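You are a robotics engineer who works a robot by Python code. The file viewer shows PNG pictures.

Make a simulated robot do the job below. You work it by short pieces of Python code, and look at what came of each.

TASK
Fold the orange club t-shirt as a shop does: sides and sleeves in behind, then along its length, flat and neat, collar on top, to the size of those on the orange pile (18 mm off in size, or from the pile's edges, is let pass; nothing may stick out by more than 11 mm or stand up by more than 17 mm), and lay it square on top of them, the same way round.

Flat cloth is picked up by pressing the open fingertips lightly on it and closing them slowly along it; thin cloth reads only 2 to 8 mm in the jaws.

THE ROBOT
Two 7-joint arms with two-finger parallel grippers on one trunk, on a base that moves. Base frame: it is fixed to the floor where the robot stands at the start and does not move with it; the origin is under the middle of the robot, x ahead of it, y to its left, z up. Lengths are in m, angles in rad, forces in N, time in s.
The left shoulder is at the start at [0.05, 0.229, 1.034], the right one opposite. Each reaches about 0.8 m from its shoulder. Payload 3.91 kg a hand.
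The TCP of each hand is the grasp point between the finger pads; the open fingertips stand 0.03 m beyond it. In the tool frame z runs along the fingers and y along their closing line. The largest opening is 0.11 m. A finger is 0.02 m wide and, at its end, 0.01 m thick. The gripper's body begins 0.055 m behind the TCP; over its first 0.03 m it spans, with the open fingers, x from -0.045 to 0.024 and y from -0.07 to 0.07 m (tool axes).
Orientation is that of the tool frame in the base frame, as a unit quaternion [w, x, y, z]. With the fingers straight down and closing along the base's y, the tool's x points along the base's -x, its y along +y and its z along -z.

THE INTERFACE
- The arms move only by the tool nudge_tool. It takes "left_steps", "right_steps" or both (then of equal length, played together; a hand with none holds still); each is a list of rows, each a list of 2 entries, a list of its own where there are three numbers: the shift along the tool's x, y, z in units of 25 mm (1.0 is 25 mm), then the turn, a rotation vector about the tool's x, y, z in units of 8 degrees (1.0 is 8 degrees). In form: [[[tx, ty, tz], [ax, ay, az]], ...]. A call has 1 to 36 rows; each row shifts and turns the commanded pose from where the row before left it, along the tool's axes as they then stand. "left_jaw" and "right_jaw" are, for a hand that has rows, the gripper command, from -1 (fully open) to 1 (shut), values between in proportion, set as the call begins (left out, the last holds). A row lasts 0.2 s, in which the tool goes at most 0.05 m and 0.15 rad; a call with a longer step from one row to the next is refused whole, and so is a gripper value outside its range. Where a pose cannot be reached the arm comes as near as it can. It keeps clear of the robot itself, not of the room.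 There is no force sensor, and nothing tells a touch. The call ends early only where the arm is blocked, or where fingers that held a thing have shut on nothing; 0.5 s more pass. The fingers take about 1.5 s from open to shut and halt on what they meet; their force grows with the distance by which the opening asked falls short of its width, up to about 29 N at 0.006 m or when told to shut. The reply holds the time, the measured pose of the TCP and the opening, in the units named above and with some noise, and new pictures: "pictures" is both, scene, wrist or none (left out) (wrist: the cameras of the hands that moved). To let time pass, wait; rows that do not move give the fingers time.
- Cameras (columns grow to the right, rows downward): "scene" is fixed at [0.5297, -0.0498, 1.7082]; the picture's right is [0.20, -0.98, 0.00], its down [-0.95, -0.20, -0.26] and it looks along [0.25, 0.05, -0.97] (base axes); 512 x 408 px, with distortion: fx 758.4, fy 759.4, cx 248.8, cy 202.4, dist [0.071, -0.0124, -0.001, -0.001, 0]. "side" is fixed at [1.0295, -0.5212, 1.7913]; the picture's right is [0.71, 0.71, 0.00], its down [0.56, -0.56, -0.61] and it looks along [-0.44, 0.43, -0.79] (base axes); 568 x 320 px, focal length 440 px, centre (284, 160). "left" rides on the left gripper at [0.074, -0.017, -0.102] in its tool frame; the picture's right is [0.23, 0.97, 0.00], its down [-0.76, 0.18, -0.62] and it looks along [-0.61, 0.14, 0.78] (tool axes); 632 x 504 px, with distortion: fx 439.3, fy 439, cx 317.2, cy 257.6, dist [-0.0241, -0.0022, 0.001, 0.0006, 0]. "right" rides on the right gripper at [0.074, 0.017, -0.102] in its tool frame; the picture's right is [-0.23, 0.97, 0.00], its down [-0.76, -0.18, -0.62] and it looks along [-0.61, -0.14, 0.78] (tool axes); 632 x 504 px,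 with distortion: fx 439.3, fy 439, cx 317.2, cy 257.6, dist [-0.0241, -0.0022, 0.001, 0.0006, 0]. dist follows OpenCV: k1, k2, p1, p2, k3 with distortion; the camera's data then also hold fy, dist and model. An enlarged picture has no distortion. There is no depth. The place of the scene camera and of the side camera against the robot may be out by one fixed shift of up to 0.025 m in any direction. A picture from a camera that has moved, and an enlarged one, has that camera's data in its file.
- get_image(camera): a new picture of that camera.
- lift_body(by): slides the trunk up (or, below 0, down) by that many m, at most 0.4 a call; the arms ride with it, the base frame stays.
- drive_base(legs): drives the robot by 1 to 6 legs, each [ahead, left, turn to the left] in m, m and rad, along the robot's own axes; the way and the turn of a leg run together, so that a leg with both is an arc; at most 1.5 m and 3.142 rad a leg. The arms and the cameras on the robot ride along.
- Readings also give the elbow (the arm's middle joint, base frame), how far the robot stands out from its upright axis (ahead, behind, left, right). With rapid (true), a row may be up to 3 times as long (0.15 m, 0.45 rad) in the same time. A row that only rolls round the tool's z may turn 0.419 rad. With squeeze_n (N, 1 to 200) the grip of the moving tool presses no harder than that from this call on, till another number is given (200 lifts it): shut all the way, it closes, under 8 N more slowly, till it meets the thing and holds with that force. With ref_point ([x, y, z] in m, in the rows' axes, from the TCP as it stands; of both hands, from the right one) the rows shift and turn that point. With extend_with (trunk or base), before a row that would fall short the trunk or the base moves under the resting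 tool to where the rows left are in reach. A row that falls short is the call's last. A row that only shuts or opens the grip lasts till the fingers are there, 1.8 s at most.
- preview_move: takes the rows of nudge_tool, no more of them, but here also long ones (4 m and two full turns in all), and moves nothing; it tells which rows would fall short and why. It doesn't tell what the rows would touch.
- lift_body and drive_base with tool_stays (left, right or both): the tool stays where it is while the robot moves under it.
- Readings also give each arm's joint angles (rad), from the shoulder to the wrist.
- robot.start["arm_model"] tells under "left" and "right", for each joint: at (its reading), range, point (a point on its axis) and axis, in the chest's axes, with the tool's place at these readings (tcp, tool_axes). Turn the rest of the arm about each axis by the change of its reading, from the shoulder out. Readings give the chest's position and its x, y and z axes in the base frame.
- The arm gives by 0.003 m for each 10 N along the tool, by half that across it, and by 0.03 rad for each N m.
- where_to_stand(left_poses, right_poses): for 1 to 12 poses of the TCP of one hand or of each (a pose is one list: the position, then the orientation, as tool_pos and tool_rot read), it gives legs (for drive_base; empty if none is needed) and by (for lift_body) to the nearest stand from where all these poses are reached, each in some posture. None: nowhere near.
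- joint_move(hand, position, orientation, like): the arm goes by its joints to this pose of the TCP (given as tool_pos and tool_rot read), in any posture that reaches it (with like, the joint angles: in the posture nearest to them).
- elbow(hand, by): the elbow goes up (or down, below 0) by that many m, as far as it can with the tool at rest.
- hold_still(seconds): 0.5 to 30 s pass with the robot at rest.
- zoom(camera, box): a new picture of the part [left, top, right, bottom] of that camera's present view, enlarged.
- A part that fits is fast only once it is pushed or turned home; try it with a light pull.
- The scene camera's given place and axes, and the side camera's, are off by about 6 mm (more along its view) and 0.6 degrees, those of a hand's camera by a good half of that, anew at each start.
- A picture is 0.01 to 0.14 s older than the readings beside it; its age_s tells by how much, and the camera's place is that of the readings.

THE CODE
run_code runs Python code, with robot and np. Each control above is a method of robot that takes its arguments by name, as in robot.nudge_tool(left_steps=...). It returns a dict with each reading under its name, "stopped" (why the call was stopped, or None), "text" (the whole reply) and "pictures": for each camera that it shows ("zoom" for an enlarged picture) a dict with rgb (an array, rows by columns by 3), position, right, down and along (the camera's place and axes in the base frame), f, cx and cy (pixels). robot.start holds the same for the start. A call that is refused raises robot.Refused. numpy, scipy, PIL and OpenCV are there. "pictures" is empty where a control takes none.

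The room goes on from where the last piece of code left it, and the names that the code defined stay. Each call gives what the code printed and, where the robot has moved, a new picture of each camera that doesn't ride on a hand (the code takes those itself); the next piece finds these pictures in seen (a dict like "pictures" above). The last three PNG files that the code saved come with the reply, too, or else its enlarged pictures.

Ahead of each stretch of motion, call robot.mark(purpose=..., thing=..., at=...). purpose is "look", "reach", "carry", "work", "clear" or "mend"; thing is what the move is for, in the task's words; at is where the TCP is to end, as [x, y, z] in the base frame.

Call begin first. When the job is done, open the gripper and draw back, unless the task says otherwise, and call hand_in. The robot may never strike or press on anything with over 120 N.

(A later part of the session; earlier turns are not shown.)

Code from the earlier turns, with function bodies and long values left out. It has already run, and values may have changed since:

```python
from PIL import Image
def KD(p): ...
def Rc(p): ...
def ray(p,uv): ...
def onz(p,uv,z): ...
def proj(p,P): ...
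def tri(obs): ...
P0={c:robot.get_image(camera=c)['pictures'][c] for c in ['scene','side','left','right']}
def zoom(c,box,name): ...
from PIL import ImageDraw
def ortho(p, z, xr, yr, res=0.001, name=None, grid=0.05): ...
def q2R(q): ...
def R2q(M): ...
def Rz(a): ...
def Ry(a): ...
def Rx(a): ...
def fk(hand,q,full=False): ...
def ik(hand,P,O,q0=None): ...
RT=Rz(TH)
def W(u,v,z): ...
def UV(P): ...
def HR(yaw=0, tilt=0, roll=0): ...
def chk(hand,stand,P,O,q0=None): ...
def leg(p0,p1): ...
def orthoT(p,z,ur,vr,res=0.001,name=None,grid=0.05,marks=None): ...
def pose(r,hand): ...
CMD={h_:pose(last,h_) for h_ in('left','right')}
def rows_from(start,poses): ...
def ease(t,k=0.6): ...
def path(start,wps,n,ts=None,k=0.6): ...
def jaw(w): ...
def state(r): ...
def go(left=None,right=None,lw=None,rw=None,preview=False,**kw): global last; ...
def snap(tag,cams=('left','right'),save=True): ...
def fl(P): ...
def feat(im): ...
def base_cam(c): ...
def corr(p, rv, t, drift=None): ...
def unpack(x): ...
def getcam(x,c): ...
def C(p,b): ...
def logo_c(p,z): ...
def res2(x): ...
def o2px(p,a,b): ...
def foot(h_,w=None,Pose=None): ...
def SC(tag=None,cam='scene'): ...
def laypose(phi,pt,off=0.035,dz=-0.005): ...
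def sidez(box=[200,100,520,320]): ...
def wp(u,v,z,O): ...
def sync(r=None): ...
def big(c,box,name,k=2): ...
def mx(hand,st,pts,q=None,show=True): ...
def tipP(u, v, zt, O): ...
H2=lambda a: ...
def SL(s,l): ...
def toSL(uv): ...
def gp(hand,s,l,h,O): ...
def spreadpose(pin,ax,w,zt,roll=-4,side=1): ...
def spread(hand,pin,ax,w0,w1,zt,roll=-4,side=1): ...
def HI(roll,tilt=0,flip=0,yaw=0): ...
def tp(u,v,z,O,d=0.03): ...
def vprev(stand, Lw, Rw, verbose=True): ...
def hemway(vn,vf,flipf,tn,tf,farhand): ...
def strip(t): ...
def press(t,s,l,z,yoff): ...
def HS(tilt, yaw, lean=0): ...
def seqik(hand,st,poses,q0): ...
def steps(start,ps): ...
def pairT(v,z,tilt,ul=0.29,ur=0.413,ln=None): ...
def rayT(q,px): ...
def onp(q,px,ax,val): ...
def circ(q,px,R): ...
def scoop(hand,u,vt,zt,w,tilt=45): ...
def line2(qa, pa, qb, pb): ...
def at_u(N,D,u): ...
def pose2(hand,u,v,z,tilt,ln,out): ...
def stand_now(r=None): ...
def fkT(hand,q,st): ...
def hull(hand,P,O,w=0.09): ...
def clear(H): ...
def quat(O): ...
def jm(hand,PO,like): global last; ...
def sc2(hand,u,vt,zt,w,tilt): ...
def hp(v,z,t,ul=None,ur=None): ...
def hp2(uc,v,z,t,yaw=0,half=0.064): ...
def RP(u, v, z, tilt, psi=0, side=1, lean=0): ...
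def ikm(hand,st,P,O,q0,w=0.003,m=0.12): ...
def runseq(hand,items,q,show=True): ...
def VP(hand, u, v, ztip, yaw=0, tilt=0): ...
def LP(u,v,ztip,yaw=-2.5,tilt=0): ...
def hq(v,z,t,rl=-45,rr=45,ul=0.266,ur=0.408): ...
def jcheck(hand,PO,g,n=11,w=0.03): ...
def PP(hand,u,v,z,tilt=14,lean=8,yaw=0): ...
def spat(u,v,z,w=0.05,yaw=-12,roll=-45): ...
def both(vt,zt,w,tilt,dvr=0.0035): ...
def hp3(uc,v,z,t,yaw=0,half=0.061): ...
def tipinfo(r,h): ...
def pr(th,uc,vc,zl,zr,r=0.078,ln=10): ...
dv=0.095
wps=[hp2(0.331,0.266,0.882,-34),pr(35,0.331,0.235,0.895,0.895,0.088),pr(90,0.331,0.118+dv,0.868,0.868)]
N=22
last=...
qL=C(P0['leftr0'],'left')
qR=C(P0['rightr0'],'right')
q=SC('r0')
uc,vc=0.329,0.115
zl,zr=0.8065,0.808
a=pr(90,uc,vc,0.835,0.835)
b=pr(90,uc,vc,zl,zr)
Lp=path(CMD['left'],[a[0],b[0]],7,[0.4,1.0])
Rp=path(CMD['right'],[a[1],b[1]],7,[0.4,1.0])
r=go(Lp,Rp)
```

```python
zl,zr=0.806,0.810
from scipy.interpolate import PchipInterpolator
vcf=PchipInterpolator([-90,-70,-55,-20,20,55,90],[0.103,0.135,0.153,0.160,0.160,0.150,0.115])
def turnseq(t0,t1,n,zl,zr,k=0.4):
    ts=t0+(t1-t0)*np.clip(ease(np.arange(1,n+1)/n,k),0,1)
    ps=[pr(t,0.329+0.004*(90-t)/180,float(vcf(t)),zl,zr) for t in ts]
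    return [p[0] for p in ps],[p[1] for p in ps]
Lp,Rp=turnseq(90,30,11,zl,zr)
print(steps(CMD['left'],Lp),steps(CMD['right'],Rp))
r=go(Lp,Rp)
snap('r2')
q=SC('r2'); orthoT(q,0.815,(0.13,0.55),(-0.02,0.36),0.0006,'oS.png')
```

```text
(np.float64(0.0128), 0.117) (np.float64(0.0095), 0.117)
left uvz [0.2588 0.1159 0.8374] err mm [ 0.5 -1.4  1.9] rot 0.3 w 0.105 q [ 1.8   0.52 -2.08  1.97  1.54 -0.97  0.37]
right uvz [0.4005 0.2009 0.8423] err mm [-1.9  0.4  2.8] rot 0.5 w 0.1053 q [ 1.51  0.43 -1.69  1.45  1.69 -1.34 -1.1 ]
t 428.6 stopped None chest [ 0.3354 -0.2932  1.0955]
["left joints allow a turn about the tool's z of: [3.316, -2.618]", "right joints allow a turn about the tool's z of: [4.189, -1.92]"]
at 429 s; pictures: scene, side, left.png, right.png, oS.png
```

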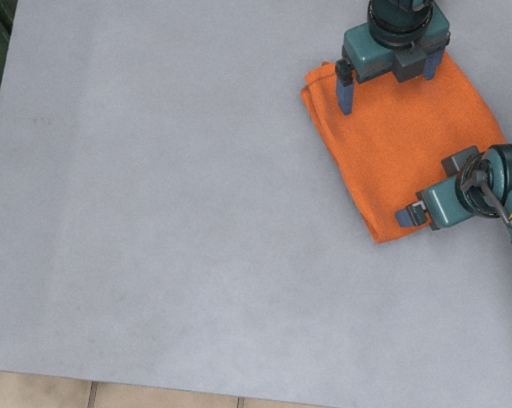

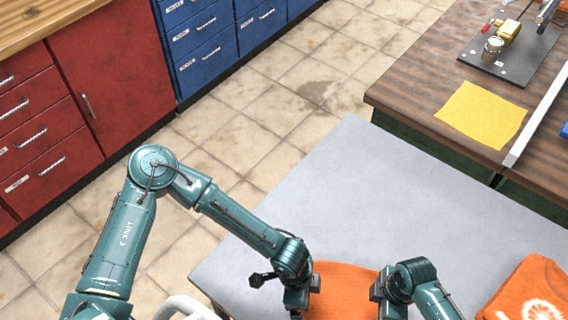

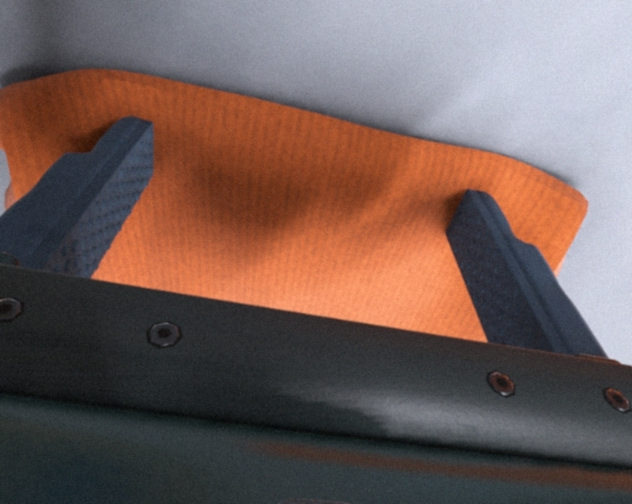

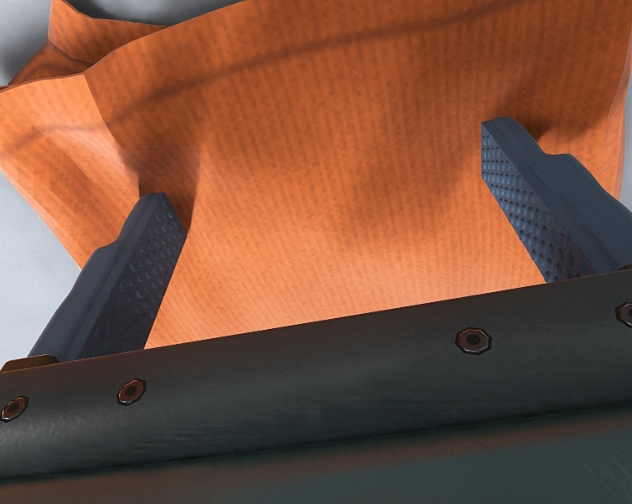

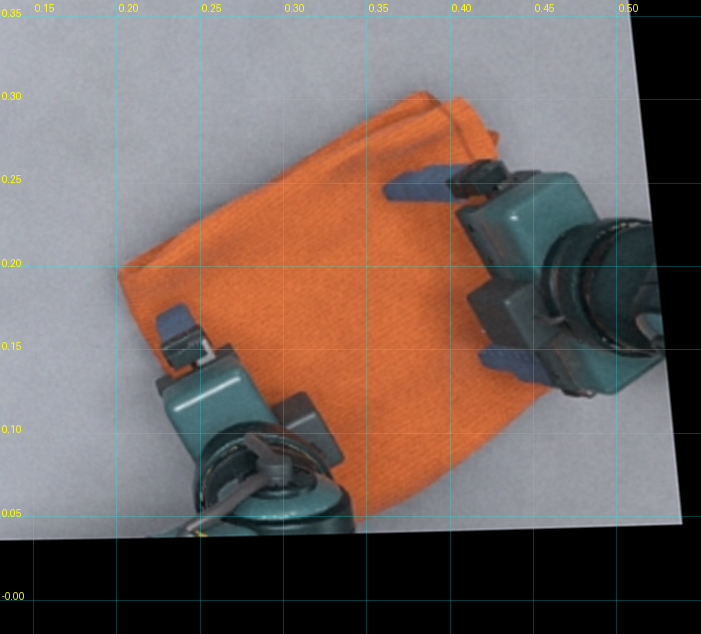

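```python
zl,zr=0.806,0.8103
vcf=PchipInterpolator([-90,-70,-55,-20,20,55,90],[0.098,0.133,0.152,0.160,0.160,0.150,0.115])
Lp,Rp=turnseq(30,-90,22,zl,zr)
print(steps(CMD['left'],Lp),steps(CMD['right'],Rp))
r=go(Lp,Rp,preview=True)
if 'every row' in r['text']:
    r=go(Lp,Rp)
    snap('r3')
    qR=C(P0['rightr3'],'right'); orthoT(qR,0.81,(0.18,0.50),(-0.08,0.20),0.0005,'oR.png')
```

```text
(np.float64(0.0096), 0.117) (np.float64(0.0142), 0.117)
every row is in reach
left uvz [0.333  0.1801 0.837 ] err mm [ 0.  -1.1  1.5] rot 0.3 w 0.1052 q [ 1.61  0.14 -1.88  1.27  1.86 -1.37 -2.07]
right uvz [0.3333 0.0157 0.8418] err mm [0.3 0.9 2. ] rot 0.5 w 0.1052 q [ 1.48  0.25 -1.74  2.14  1.23 -1.52  1.92]
t 433.7 stopped None chest [ 0.3354 -0.2929  1.0971]
["left joints allow a turn about the tool's z of: [0.873, -5.411]", "right joints allow a turn about the tool's z of: [1.222, -5.061]"]
at 435 s; pictures: scene, side, left.png, right.png, oR.png
```

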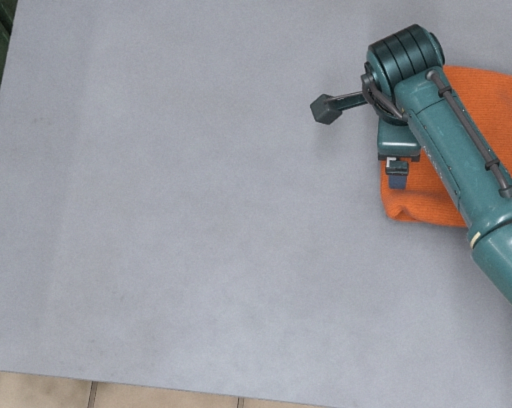

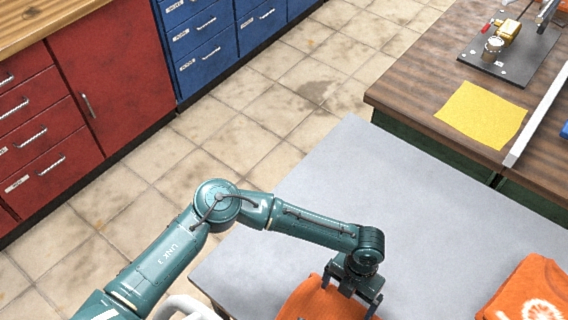

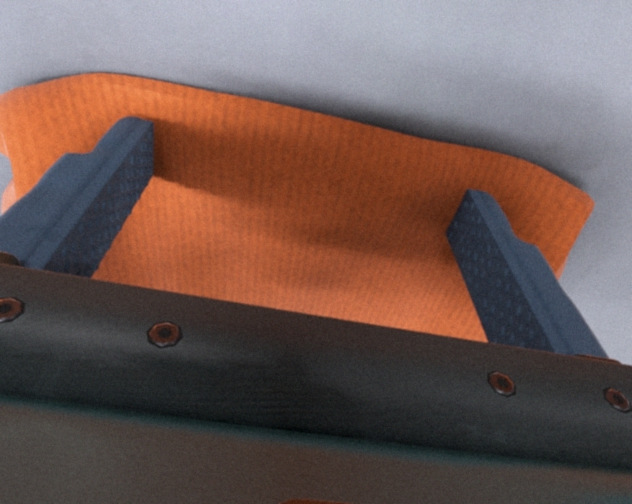

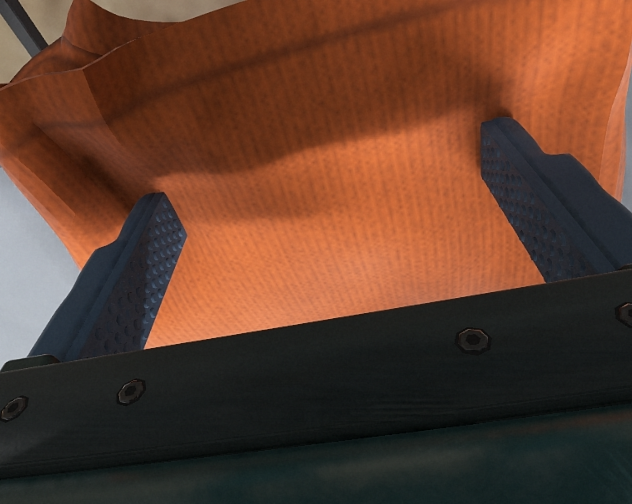

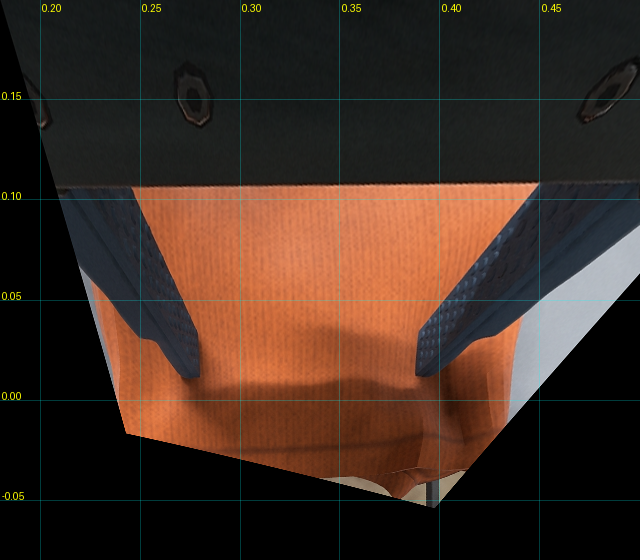

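```python
uc=0.333
wps=[pr(-90,uc,0.098,0.845,0.848),pr(-50,uc,0.105,0.89,0.89,0.085),hp2(uc,0.125,0.90,30,-8,0.070),hp2(uc,0.160,0.895,66,0,0.062)]
N=24
ts=[0.12,0.40,0.74,1.0]
Lp=path(CMD['left'],[w[0] for w in wps],N,ts,k=0.4); Rp=path(CMD['right'],[w[1] for w in wps],N,ts,k=0.4)
print(steps(CMD['left'],Lp),steps(CMD['right'],Rp))
print([hull('left',*Lp[i],0.09)[:,2].min().round(3) for i in range(0,N,2)])
r=go(Lp,Rp,preview=True)
if 'every row' in r['text'] and max(steps(CMD['left'],Lp)[1],steps(CMD['right'],Rp)[1])<0.15:
    robot.mark(purpose='reach',thing='collar and hem end of the folded t-shirt at the table edge',at=[float(x) for x in sc2('left',uc-0.06,-0.013,0.8035,0.075,95)[0]])
    go(Lp[:3],Rp[:3]) if False else None
    go(Lp,Rp,lw=0.075,rw=0.075) if False else None
    print('ok')
```

```text
(np.float64(0.0156), 0.132) (np.float64(0.016), 0.138)
[np.float64(0.814), np.float64(0.836), np.float64(0.854), np.float64(0.871), np.float64(0.885), np.float64(0.886), np.float64(0.88), np.float64(0.875), np.float64(0.87), np.float64(0.861), np.float64(0.853), np.float64(0.846)]
every row is in reach
ok
at 436 s; pictures: scene, side
```

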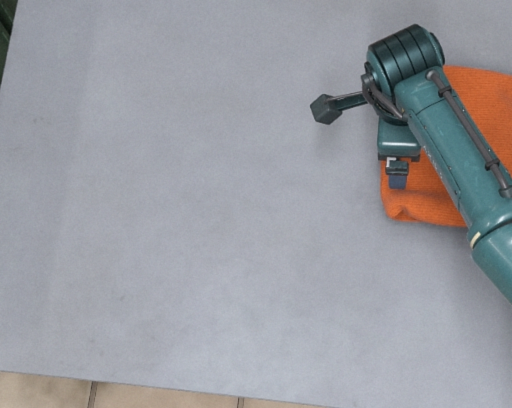

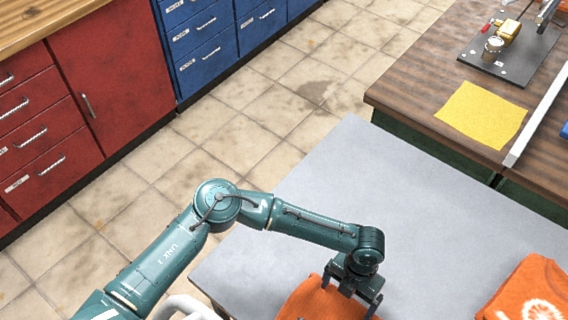

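```python
wps=[pr(-90,uc,0.098,0.845,0.848),pr(-50,uc,0.105,0.89,0.89,0.085),hp2(uc,0.125,0.905,30,-8,0.070),hp2(uc,0.160,0.905,66,0,0.062)]
Lp=path(CMD['left'],[w[0] for w in wps],N,ts,k=0.4); Rp=path(CMD['right'],[w[1] for w in wps],N,ts,k=0.4)
print(steps(CMD['left'],Lp),steps(CMD['right'],Rp))
print([hull('left',*Lp[i],0.105)[:,2].min().round(3) for i in range(0,N,2)])
go(Lp,Rp)
if last['stopped'] is None:
    r=robot.drive_base(legs=[[-0.173,0,0]]); last=r; sync(); state(r)
    snap('s0')
    q=SC('s0'); orthoT(q,0.812,(0.13,0.55),(-0.02,0.30),0.0006,'oS.png')
```

```text
(np.float64(0.0155), 0.132) (np.float64(0.0159), 0.138)
[np.float64(0.814), np.float64(0.836), np.float64(0.853), np.float64(0.871), np.float64(0.884), np.float64(0.886), np.float64(0.881), np.float64(0.876), np.float64(0.871), np.float64(0.862), np.float64(0.855), np.float64(0.849)]
left uvz [0.2637 0.1328 0.9171] err mm [ 0.4 -0.8  0.3] rot 0.2 w 0.1052 q [ 1.61  0.63 -2.06  2.41  0.03 -1.41  0.41]
right uvz [0.4021 0.1331 0.9172] err mm [-0.7 -0.5  0.4] rot 0.2 w 0.1052 q [ 1.56  0.64 -2.01  2.4   0.03 -1.43  0.36]
t 441.3 stopped None chest [ 0.3353 -0.2928  1.095 ]
["left joints allow a turn about the tool's z of: [4.014, -4.189]", "right joints allow a turn about the tool's z of: [4.189, -4.014]"]
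left uvz [ 0.2652 -0.0396  0.917 ] err mm [0. 0. 0.] rot 0.0 w 0.1052 q [ 1.61  0.63 -2.06  2.41  0.03 -1.41  0.41]
right uvz [ 0.4042 -0.0395  0.9172] err mm [0. 0. 0.] rot 0.0 w 0.1052 q [ 1.56  0.64 -2.01  2.4   0.03 -1.43  0.36]
t 443.0 stopped None chest [ 0.3358 -0.4652  1.095 ]
at 443 s; pictures: scene, side, left.png, right.png, oS.png
```

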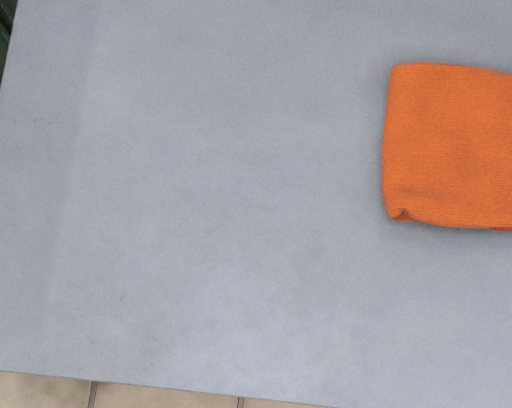

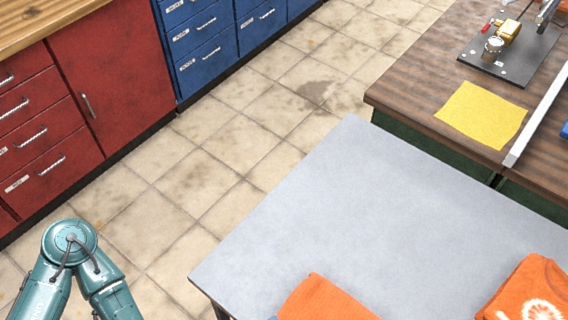

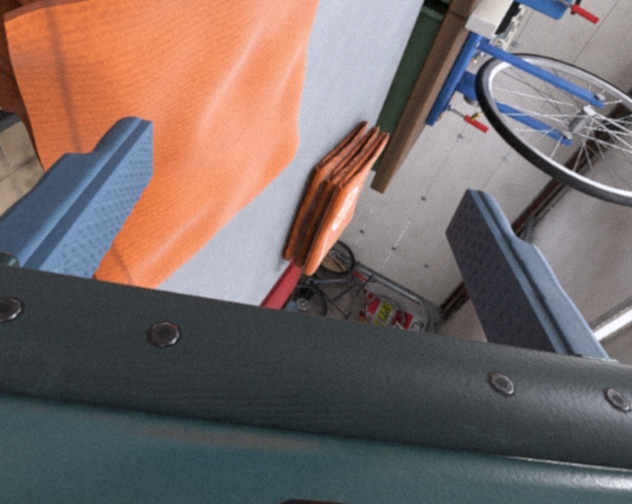

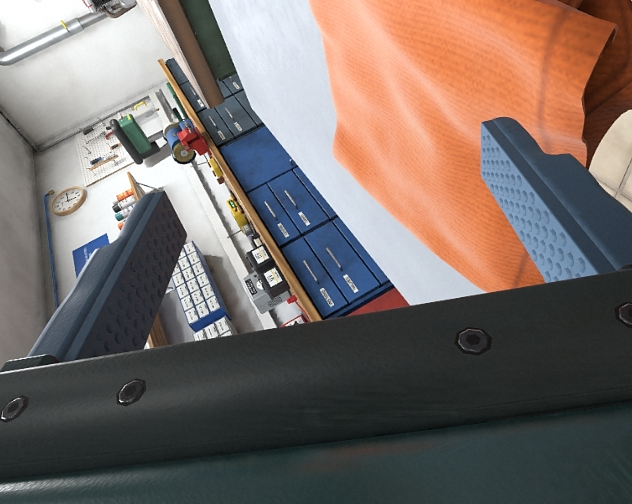

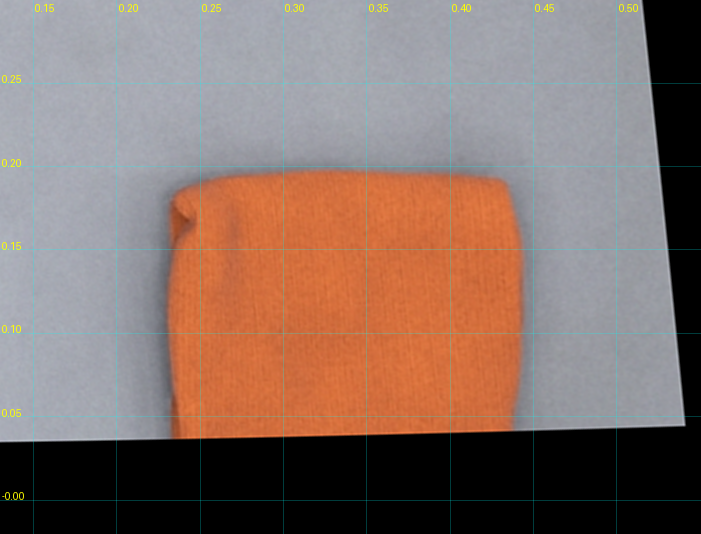

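```python
qL=C(P0['lefts0'],'left'); qR=C(P0['rights0'],'right')
orthoT(qL,0.812,(0.18,0.50),(-0.08,0.24),0.0005,'oL.png'); orthoT(qR,0.812,(0.18,0.50),(-0.08,0.24),0.0005,'oR.png')
zp=big('left',[250,110,430,290],'pile.png',1)
```

```text
at 443 s; pictures: oL.png, oR.png, pile.png
```

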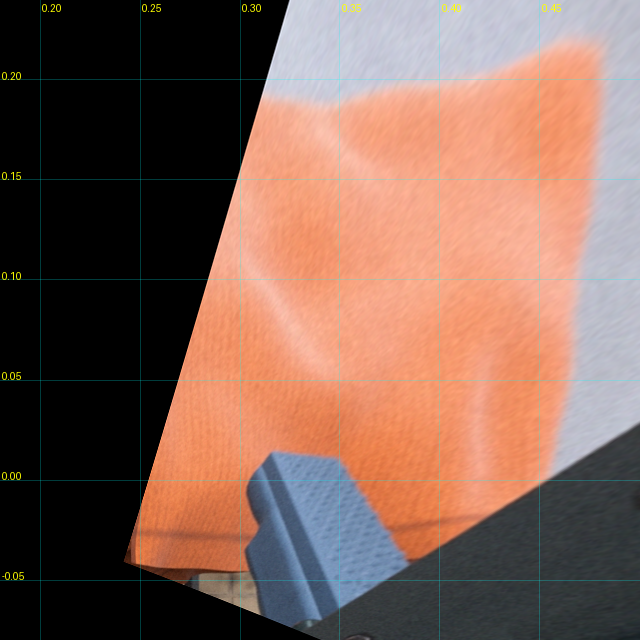

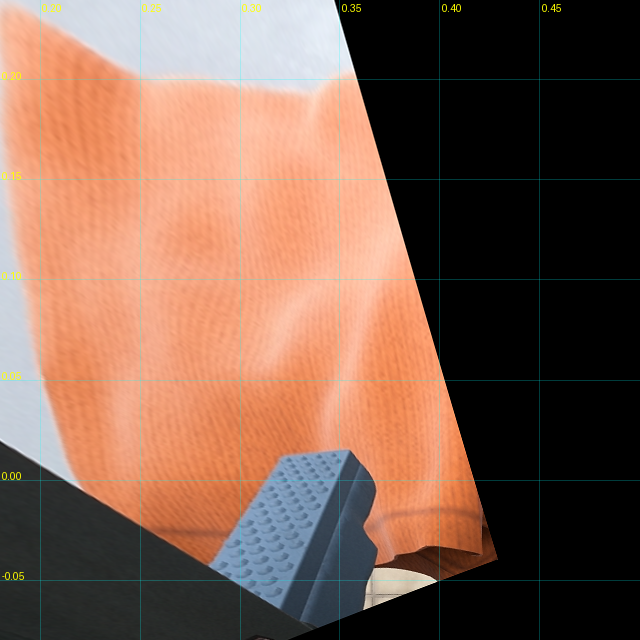

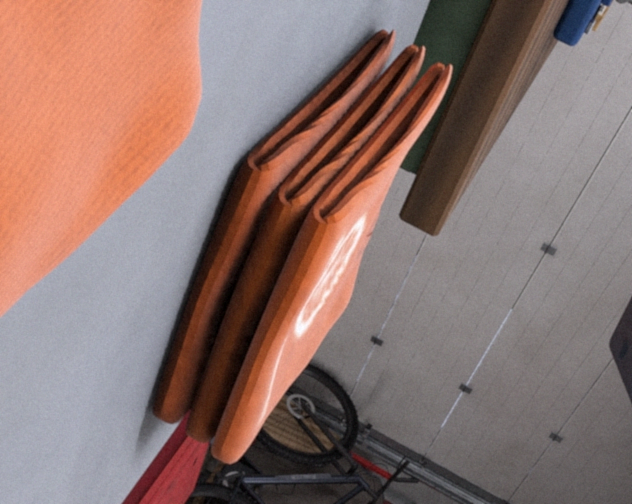

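```python
UL,UR=0.273,0.397
wq=0.072
wps=[both(-0.066,0.845,wq,82,0),both(-0.070,0.775,wq,104,0),both(-0.034,0.764,wq,112,0)]
N=14; ts=[0.3,0.72,1.0]
Lp=path(CMD['left'],[w[0] for w in wps],N,ts); Rp=path(CMD['right'],[w[1] for w in wps],N,ts)
print(steps(CMD['left'],Lp),steps(CMD['right'],Rp))
for i in range(N):
    w=max(wq,0.105-0.0147*(i-0.5)) if i>0 else 0.105
    P,O=Lp[i]; tips=[UV(P+O@np.array([0,s*(w/2+0.005),0.03])) for s in(-1,1)]; lo=min(tips,key=lambda t:t[2]); print(lo[1:].round(3),end=' ')
r=go(Lp,Rp,preview=True)
if 'every row' in r['text']:
    go(Lp,Rp,lw=wq,rw=wq); snap('s1')
```

```text
(np.float64(0.0226), 0.087) (np.float64(0.0226), 0.087)
[-0.042  0.85 ] [-0.049  0.849] [-0.055  0.851] [-0.062  0.848] [-0.067  0.839] [-0.069  0.823] [-0.071  0.804] [-0.071  0.785] [-0.07   0.773] [-0.066  0.767] [-0.058  0.762] [-0.048  0.76 ] [-0.039  0.759] [-0.032  0.759] every row is in reach
left uvz [ 0.2655 -0.0738  0.7864] err mm [ 0.3  0.6 -0.1] rot 0.2 w 0.0722 q [ 0.78  0.51 -2.04  1.72 -1.38 -1.63  0.47]
right uvz [ 0.405  -0.0748  0.7869] err mm [ 0.2 -0.4 -0.1] rot 0.2 w 0.0722 q [ 0.79  0.5  -2.05  1.72 -1.37 -1.64  0.47]
t 446.8 stopped None chest [ 0.3359 -0.4655  1.095 ]
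["left joints allow a turn about the tool's z of: [3.491, -2.443]", "right joints allow a turn about the tool's z of: [2.443, -3.491]"]
at 447 s; pictures: scene, side, left.png, right.png
```

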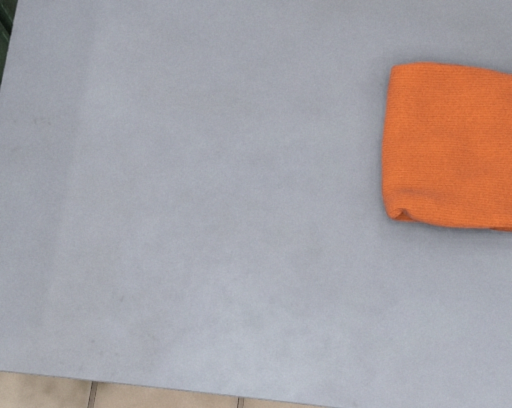

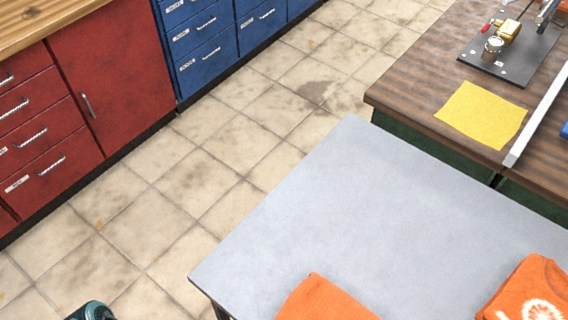

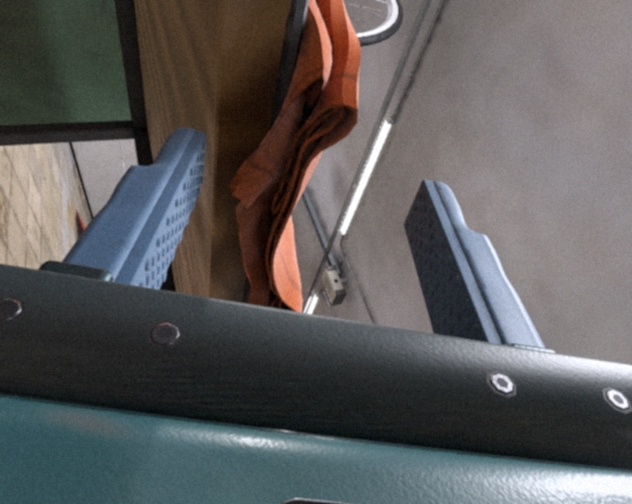

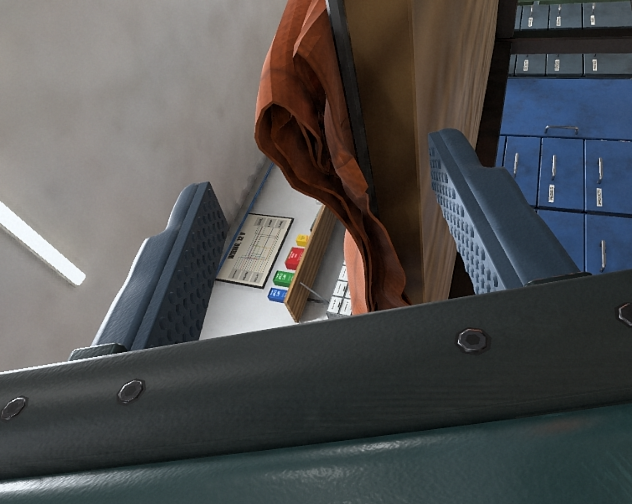

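```python
qL=C(P0['lefts1'],'left'); qR=C(P0['rights1'],'right')
print(UV(qL['position']).round(4),UV(qR['position']).round(4))
def ov(q,name,box,k=3,face=-0.008):
    im=Image.fromarray(q['rgb']).crop(box); im=im.resize((im.width*k,im.height*k),Image.BICUBIC)
    im=Image.fromarray((255*(np.array(im)/255.)**0.7).astype('u1')); d=ImageDraw.Draw(im)
    for (v,z,col) in ((face,0.800,(0,255,0)),(face,0.773,(0,255,255))):
        pts=proj(q,[W(u,v,z) for u in np.arange(0.2,0.48,0.01)])
        for p in pts:
            x,y=(p[0]-box[0])*k,(p[1]-box[1])*k; d.ellipse([x-2,y-2,x+2,y+2],fill=col)
    im.save(name)
ov(qL,'a.png',(150,0,450,320)); ov(qR,'b.png',(190,0,490,320))
print(list(P0.keys())[-30:])
```

```text
[ 0.1698 -0.1443  0.7431] [ 0.5025 -0.1425  0.7426]
['rightn50', 'leftn51', 'rightn51', 'scenen51', 'leftn52', 'rightn52', 'leftn53', 'rightn53', 'leftn54', 'rightn54', 'scenen54', 'leftn55', 'rightn55', 'leftn56', 'rightn56', 'leftr0', 'rightr0', 'scener0', 'leftr1', 'rightr1', 'leftr2', 'rightr2', 'scener2', 'leftr3', 'rightr3', 'lefts0', 'rights0', 'scenes0', 'lefts1', 'rights1']
at 447 s; pictures: a.png, b.png
```

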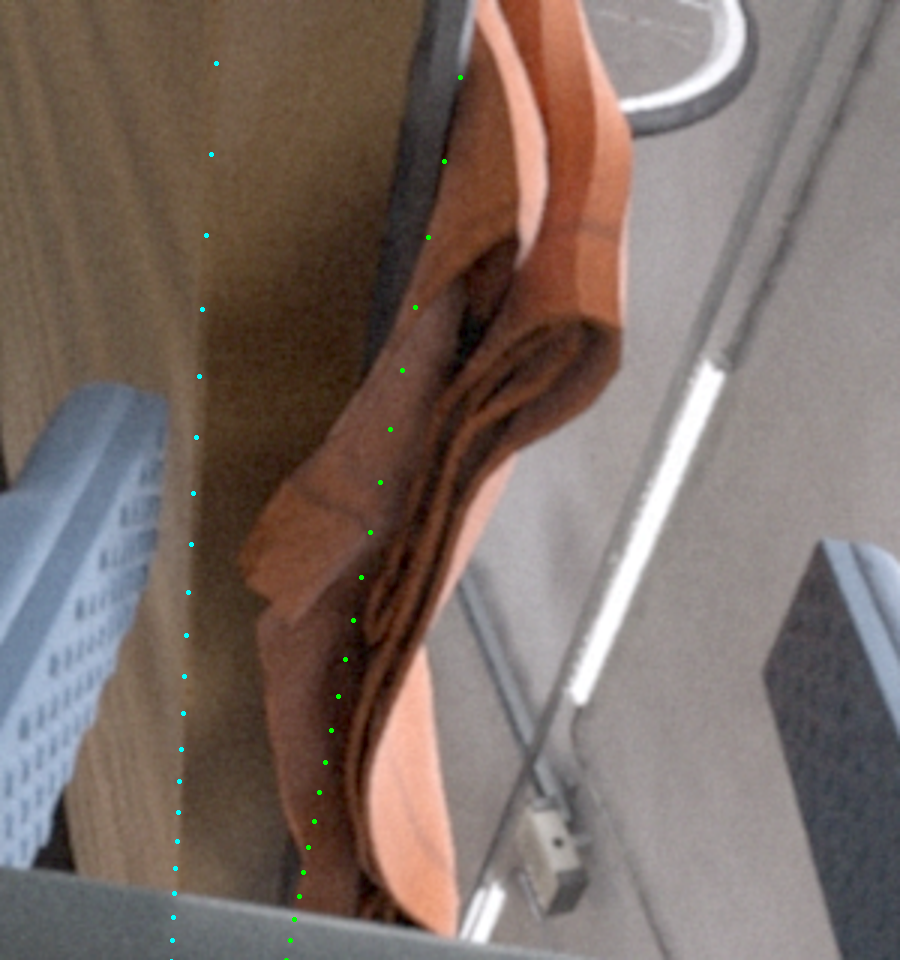

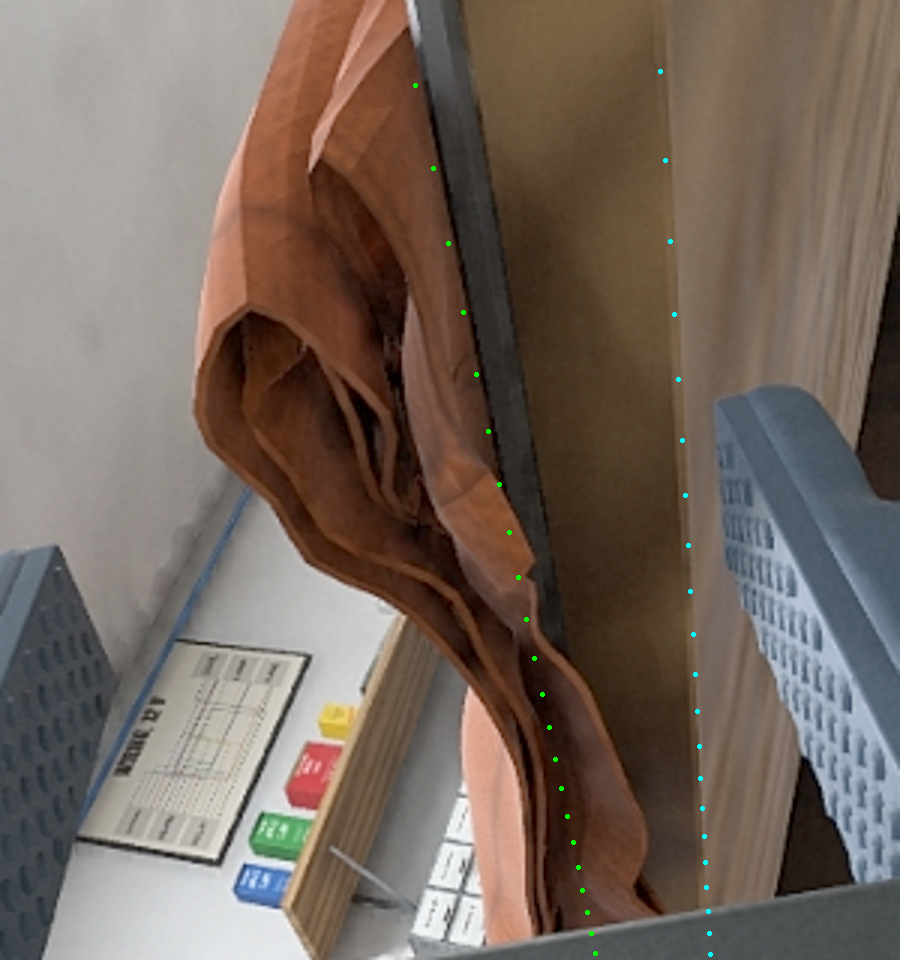

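```python
def px(box,k,x,y): return (box[0]+x/k,box[1]+y/k)
bL=(150,0,450,320); bR=(190,0,490,320)
for nm,q,p,us in (('L hem corner',qL,px(bL,3,620,330),(0.235,0.245)),('L shoulder corner',qL,px(bL,3,518,240),(0.233,0.24)),('L collar tip',qL,px(bL,3,243,570),(0.278,0.285)),
                  ('R hem corner',qR,px(bR,3,248,310),(0.425,0.432)),('R hem top',qR,px(bR,3,197,410),(0.41,0.42)),('R shoulder corner',qR,px(bR,3,311,172),(0.43,0.437)),('R collar tip',qR,px(bR,3,532,572),(0.378,0.385))):
    print(nm,[onp(q,p,0,u).round(3) for u in us])
for q,b in ((qL,bL),(qR,bR)):
    for v,z in ((-0.013,0.8035),): pass
print(hull('left',*CMD['left'],wq)[:4].round(3))
```

```text
L hem corner [array([ 0.235, -0.059,  0.798]), array([ 0.245, -0.046,  0.806])]
L shoulder corner [array([ 0.233, -0.049,  0.791]), array([ 0.24 , -0.038,  0.797])]
L collar tip [array([ 0.278, -0.044,  0.771]), array([ 0.285, -0.037,  0.773])]
R hem corner [array([ 0.425, -0.041,  0.809]), array([ 0.432, -0.05 ,  0.803])]
R hem top [array([ 0.41 , -0.039,  0.822]), array([ 0.42 , -0.05 ,  0.813])]
R shoulder corner [array([ 0.43 , -0.024,  0.807]), array([ 0.437, -0.036,  0.801])]
R collar tip [array([ 0.378, -0.032,  0.788]), array([ 0.385, -0.038,  0.785])]
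[[ 0.283 -0.033  0.754]
 [ 0.283 -0.067  0.839]
 [ 0.263 -0.028  0.756]
 [ 0.263 -0.062  0.841]]
at 447 s; pictures: none, as the robot has not moved
```

```python
wps=[both(-0.0175,0.768,wq,112,0.001),both(-0.017,0.783,wq,110,0.001),both(-0.019,0.797,wq,104,0.001),both(-0.0135,0.8035,wq,95,0.001)]
N=10
Lp=path(CMD['left'],[w[0] for w in wps],N); Rp=path(CMD['right'],[w[1] for w in wps],N)
print(steps(CMD['left'],Lp))
def fing(P,O,w):
    pts=np.array([UV(P+O@np.array([x,s*(w/2+t),0.03])) for x in(-.01,.01) for s in(-1,1) for t in(0,0.01)])
    lo=pts[np.argsort(pts[:,2])[:4]]; return lo[:,1].max().round(4),lo[:,2].min().round(3)
print([fing(*p,wq) for p in Lp])
go(Lp,Rp); snap('s2')
```

```text
(np.float64(0.0105), 0.052)
[(np.float64(-0.0188), np.float64(0.755)), (np.float64(-0.0113), np.float64(0.758)), (np.float64(-0.011), np.float64(0.766)), (np.float64(-0.0115), np.float64(0.775)), (np.float64(-0.0128), np.float64(0.782)), (np.float64(-0.0141), np.float64(0.787)), (np.float64(-0.0143), np.float64(0.79)), (np.float64(-0.0129), np.float64(0.792)), (np.float64(-0.0113), np.float64(0.793)), (np.float64(-0.0101), np.float64(0.793))]
left uvz [ 0.2652 -0.045   0.8366] err mm [-0.   0.5 -0.2] rot 0.3 w 0.0722 q [ 0.92  0.64 -1.93  2.05 -1.   -1.44  0.33]
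right uvz [ 0.405  -0.044   0.8371] err mm [ 0.3  0.5 -0.2] rot 0.1 w 0.0723 q [ 0.93  0.63 -1.94  2.05 -0.99 -1.45  0.33]
t 449.8 stopped None chest [ 0.3359 -0.4656  1.0954]
["left joints allow a turn about the tool's z of: [3.665, -2.967]", "right joints allow a turn about the tool's z of: [2.967, -3.665]"]
at 450 s; pictures: scene, side, left.png, right.png
```

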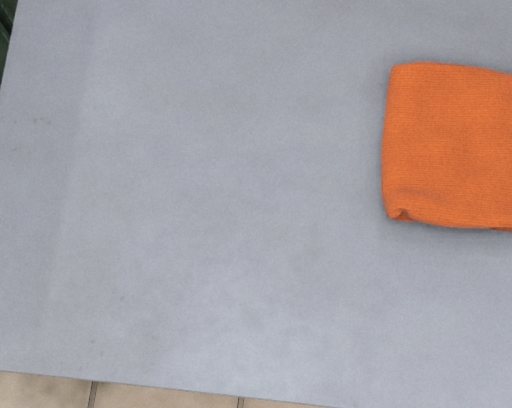

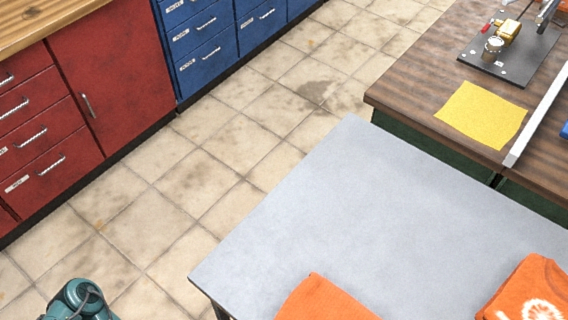

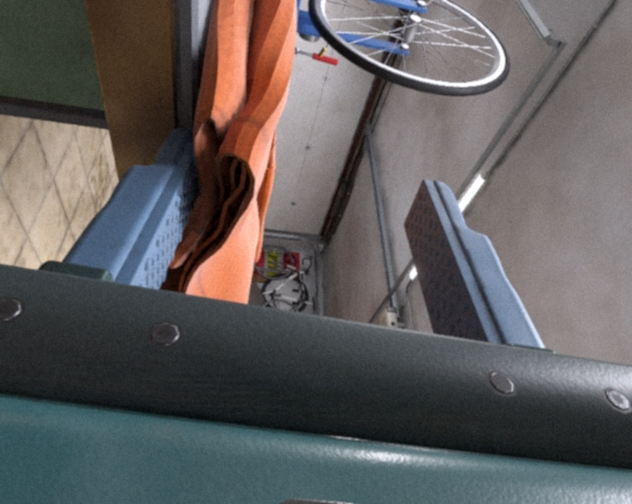

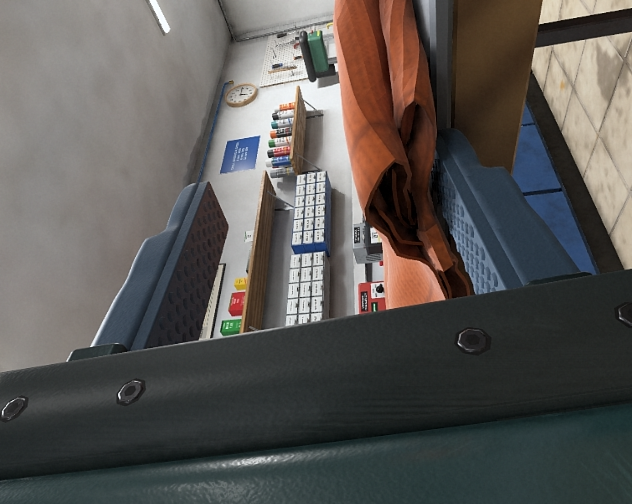

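```python
ws=[0.053,0.039,0.024,0.012,0.008,0.008]; tl=[94,93,92,91,90,90]
ps=[both(-0.0135,0.8040,w,t,0.001) for w,t in zip(ws,tl)]
robot.mark(purpose='reach',thing='collar and hem end of the folded t-shirt: grip all layers',at=[float(x) for x in ps[-1][0][0]])
go([p[0] for p in ps],[p[1] for p in ps],lw=0,rw=0); snap('s3')
```

```text
left uvz [ 0.2654 -0.0423  0.8076] err mm [ 0.2  0.2 -0.4] rot 0.4 w 0.0061 q [ 0.88  0.63 -1.92  2.   -0.95 -1.4   0.36]
right uvz [ 0.4048 -0.0409  0.8086] err mm [0.1 0.6 0.1] rot 0.4 w 0.0062 q [ 0.9   0.62 -1.93  2.   -0.93 -1.4   0.35]
t 451.4 stopped None chest [ 0.3359 -0.4656  1.0954]
["left joints allow a turn about the tool's z of: [3.665, -3.316]", "right joints allow a turn about the tool's z of: [3.316, -3.665]"]
at 452 s; pictures: scene, side, left.png, right.png
```

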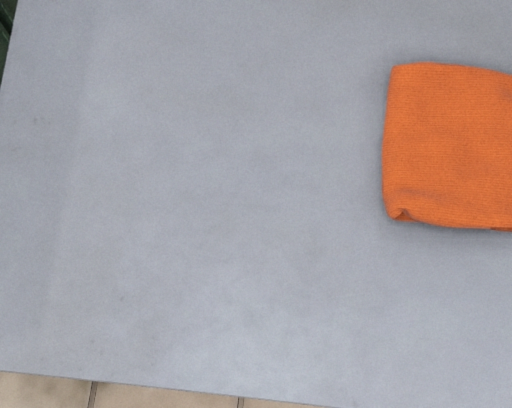

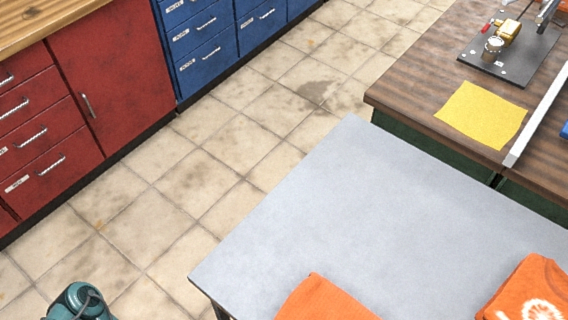

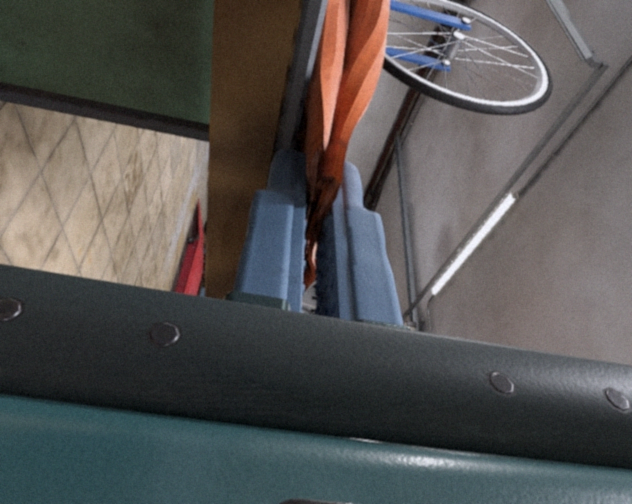

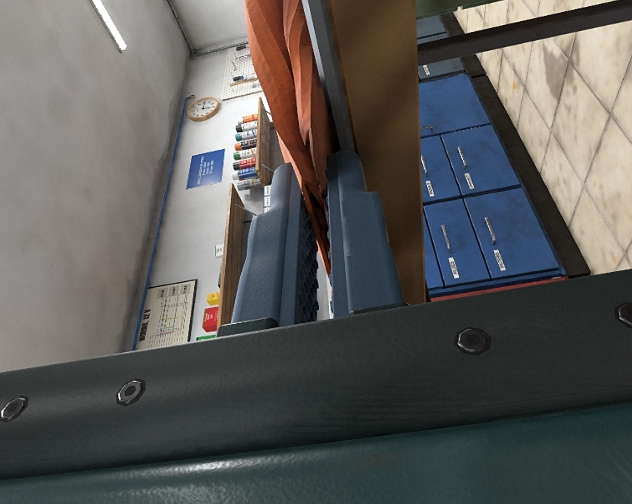

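```python
uc=0.335; H=0.0625
def hq(v,z,t,u=None,yaw=0,half=None):
    a=hp2(uc if u is None else u,v,z,t,yaw,H if half is None else half); return a[0],(a[1][0]+RT@np.array([0,0.001,0.0005]),a[1][1])
wps=[hq(-0.020,0.850,76),hq(-0.020,0.92,52),hq(-0.005,0.985,30),hq(0.022,1.019,10)]
N=20
Lp=path(CMD['left'],[w[0] for w in wps],N); Rp=path(CMD['right'],[w[1] for w in wps],N)
print(steps(CMD['left'],Lp))
r=go(Lp,Rp,preview=True)
if 'every row' in r['text']:
    robot.mark(purpose='work',thing='folded orange t-shirt: turn it over so that the collar is on top',at=[float(x) for x in hq(0.228,0.838,-55)[0][0]])
    go(Lp,Rp); snap('f0')
```

```text
(np.float64(0.0186), 0.091)
every row is in reach
left uvz [0.2654 0.0179 1.0479] err mm [0.6 1.  0.4] rot 0.1 w 0.0059 q [ 1.62  0.53 -1.2   1.68  1.6  -1.65 -0.43]
right uvz [0.4055 0.0186 1.0486] err mm [0.3 0.6 0.6] rot 0.2 w 0.0061 q [ 1.63  0.52 -1.22  1.67  1.62 -1.64 -0.44]
t 456.2 stopped None chest [ 0.3359 -0.4655  1.0943]
["left joints allow a turn about the tool's z of: [2.443, -3.316]", "right joints allow a turn about the tool's z of: [3.316, -2.443]"]
at 457 s; pictures: scene, side, left.png, right.png
```

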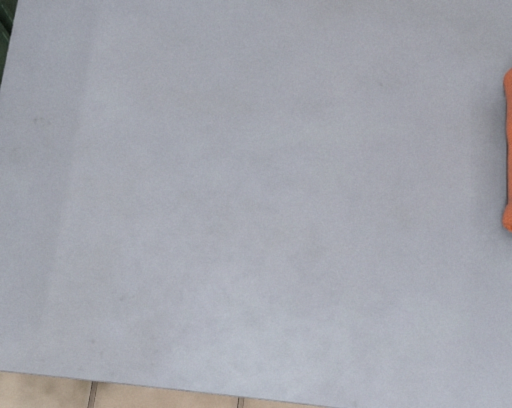

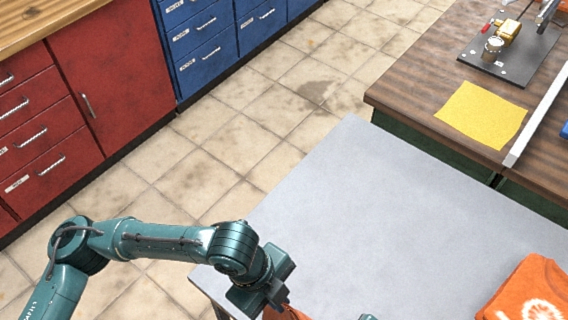

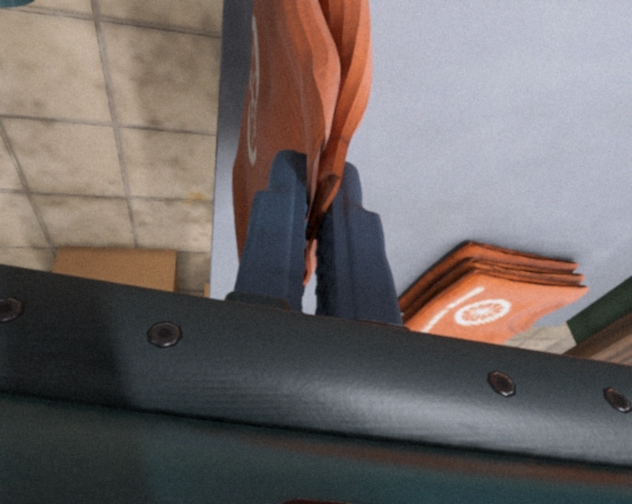

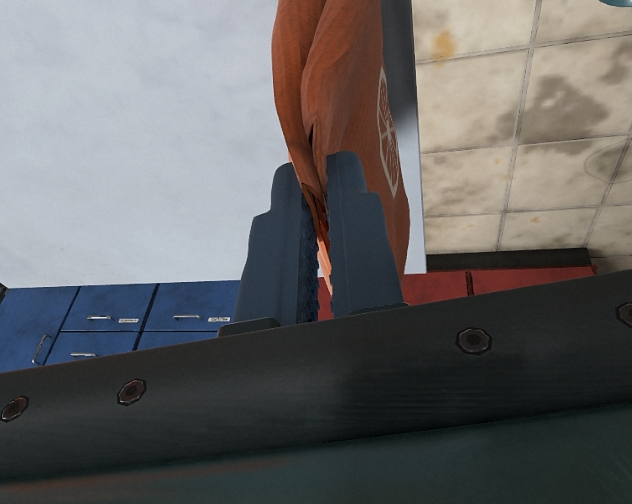

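```python
keep=dict(CMD)
r=robot.drive_base(legs=[[0.265,0,0]],tool_stays='both'); last=r; state(r); print(r['text'][:300])
snap('f1')
q=SC('f1'); print(UV(q['position']).round(3)); orthoT(q,0.805,(0.13,0.55),(-0.02,0.20),0.0006,'oS.png')
```

```text
left uvz [0.264  0.0147 1.0472] err mm [-0.7 -2.3 -0.3] rot 0.2 w 0.0059 q [ 1.7   0.62 -1.07  2.45  1.85 -1.64  0.3 ]
right uvz [0.4039 0.0158 1.0475] err mm [-1.3 -2.2 -0.5] rot 0.4 w 0.0061 q [ 1.72  0.61 -1.08  2.44  1.85 -1.64  0.3 ]
t 462.3 stopped None chest [ 0.3356 -0.2401  1.0947]
time: 462.3
left_tool_pos: [0.8287, -0.3447, 1.0472]
left_tool_rot: [0.125, -0.042, 0.987, 0.092]
left_width: 0.0059
left_joint angles: [1.705, 0.62, -1.07, 2.45, 1.852, -1.644, 0.297]
left_elbow: [0.5009, -0.3258, 1.14]
right_tool_pos: [0.9677, -0.3288, 1.0475]
right_tool_rot: [-0.079, 0.986, 0.066
[0.    0.332 1.708]
at 464 s; pictures: scene, side, left.png, right.png, oS.png
```

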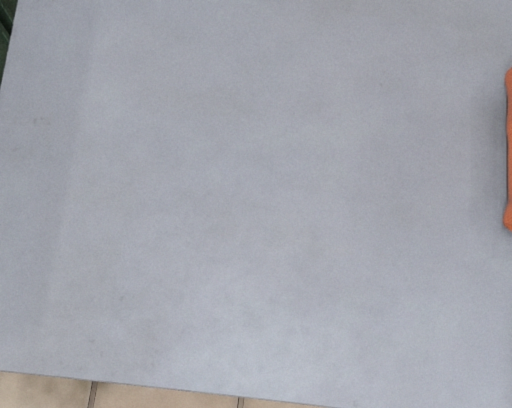

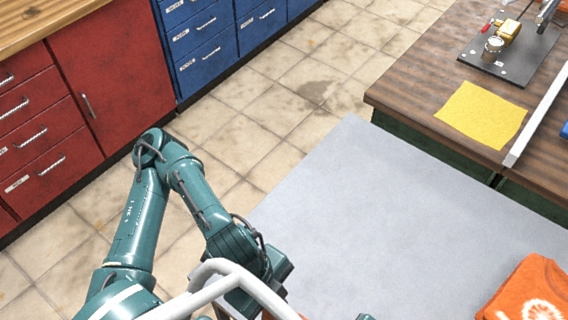

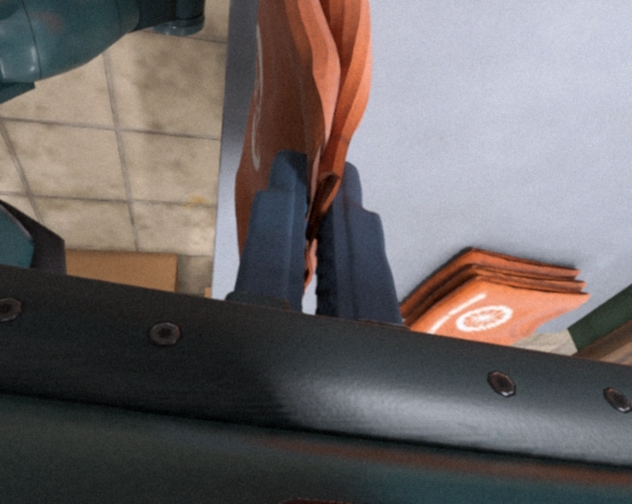

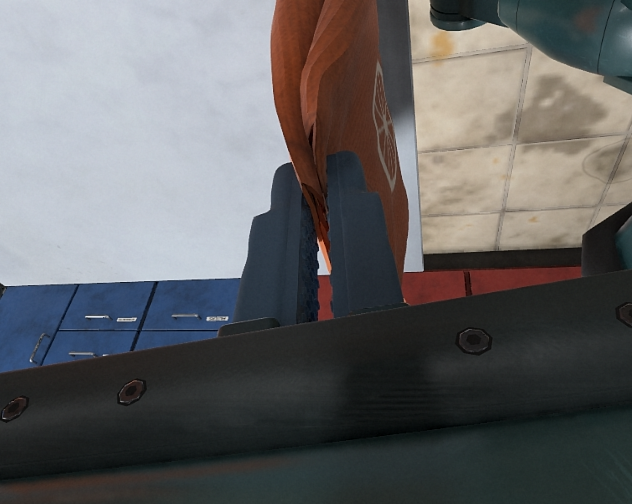

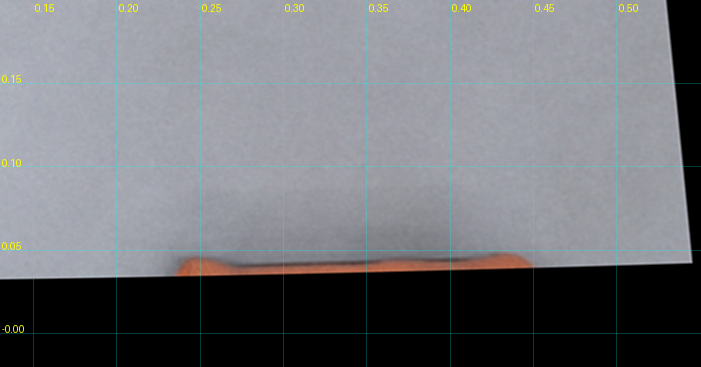

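```python
sync()
uc=0.334
wps=[hq(0.066,1.011,-2),hq(0.098,0.990,-10),hq(0.128,0.956,-19)]
N=10
Lp=path(CMD['left'],[w[0] for w in wps],N); Rp=path(CMD['right'],[w[1] for w in wps],N)
print(steps(CMD['left'],Lp))
r=go(Lp,Rp,preview=True)
if 'every row' in r['text']:
    go(Lp,Rp)
    r=robot.drive_base(legs=[[0.047,0,0]],tool_stays='both'); last=r; state(r)
    snap('f2')
    q=SC('f2'); orthoT(q,0.805,(0.13,0.55),(-0.02,0.30),0.0006,'oS.png')
```

```text
(np.float64(0.0202), 0.066)
every row is in reach
left uvz [0.2636 0.1378 0.9832] err mm [-0.1  0.4 -0.2] rot 0.2 w 0.0059 q [ 1.43  0.57 -1.2   1.82  1.92 -1.73 -0.22]
right uvz [0.4034 0.1384 0.9842] err mm [-0.8 -0.1  0.3] rot 0.4 w 0.006 q [ 1.44  0.57 -1.21  1.81  1.93 -1.72 -0.21]
t 466.3 stopped None chest [ 0.3356 -0.2401  1.0947]
["left joints allow a turn about the tool's z of: [2.793, -3.84]", "right joints allow a turn about the tool's z of: [3.84, -2.793]"]
left uvz [0.2637 0.1374 0.9836] err mm [ 0.  -0.1  0.2] rot 0.2 w 0.0059 q [ 1.43  0.63 -1.2   2.    1.96 -1.67 -0.09]
right uvz [0.4043 0.1381 0.9839] err mm [ 0.  -0.4  0. ] rot 0.4 w 0.006 q [ 1.44  0.62 -1.21  2.    1.96 -1.66 -0.09]
t 468.3 stopped None chest [ 0.3358 -0.1941  1.0943]
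at 471 s; pictures: scene, side, left.png, right.png, oS.png
```

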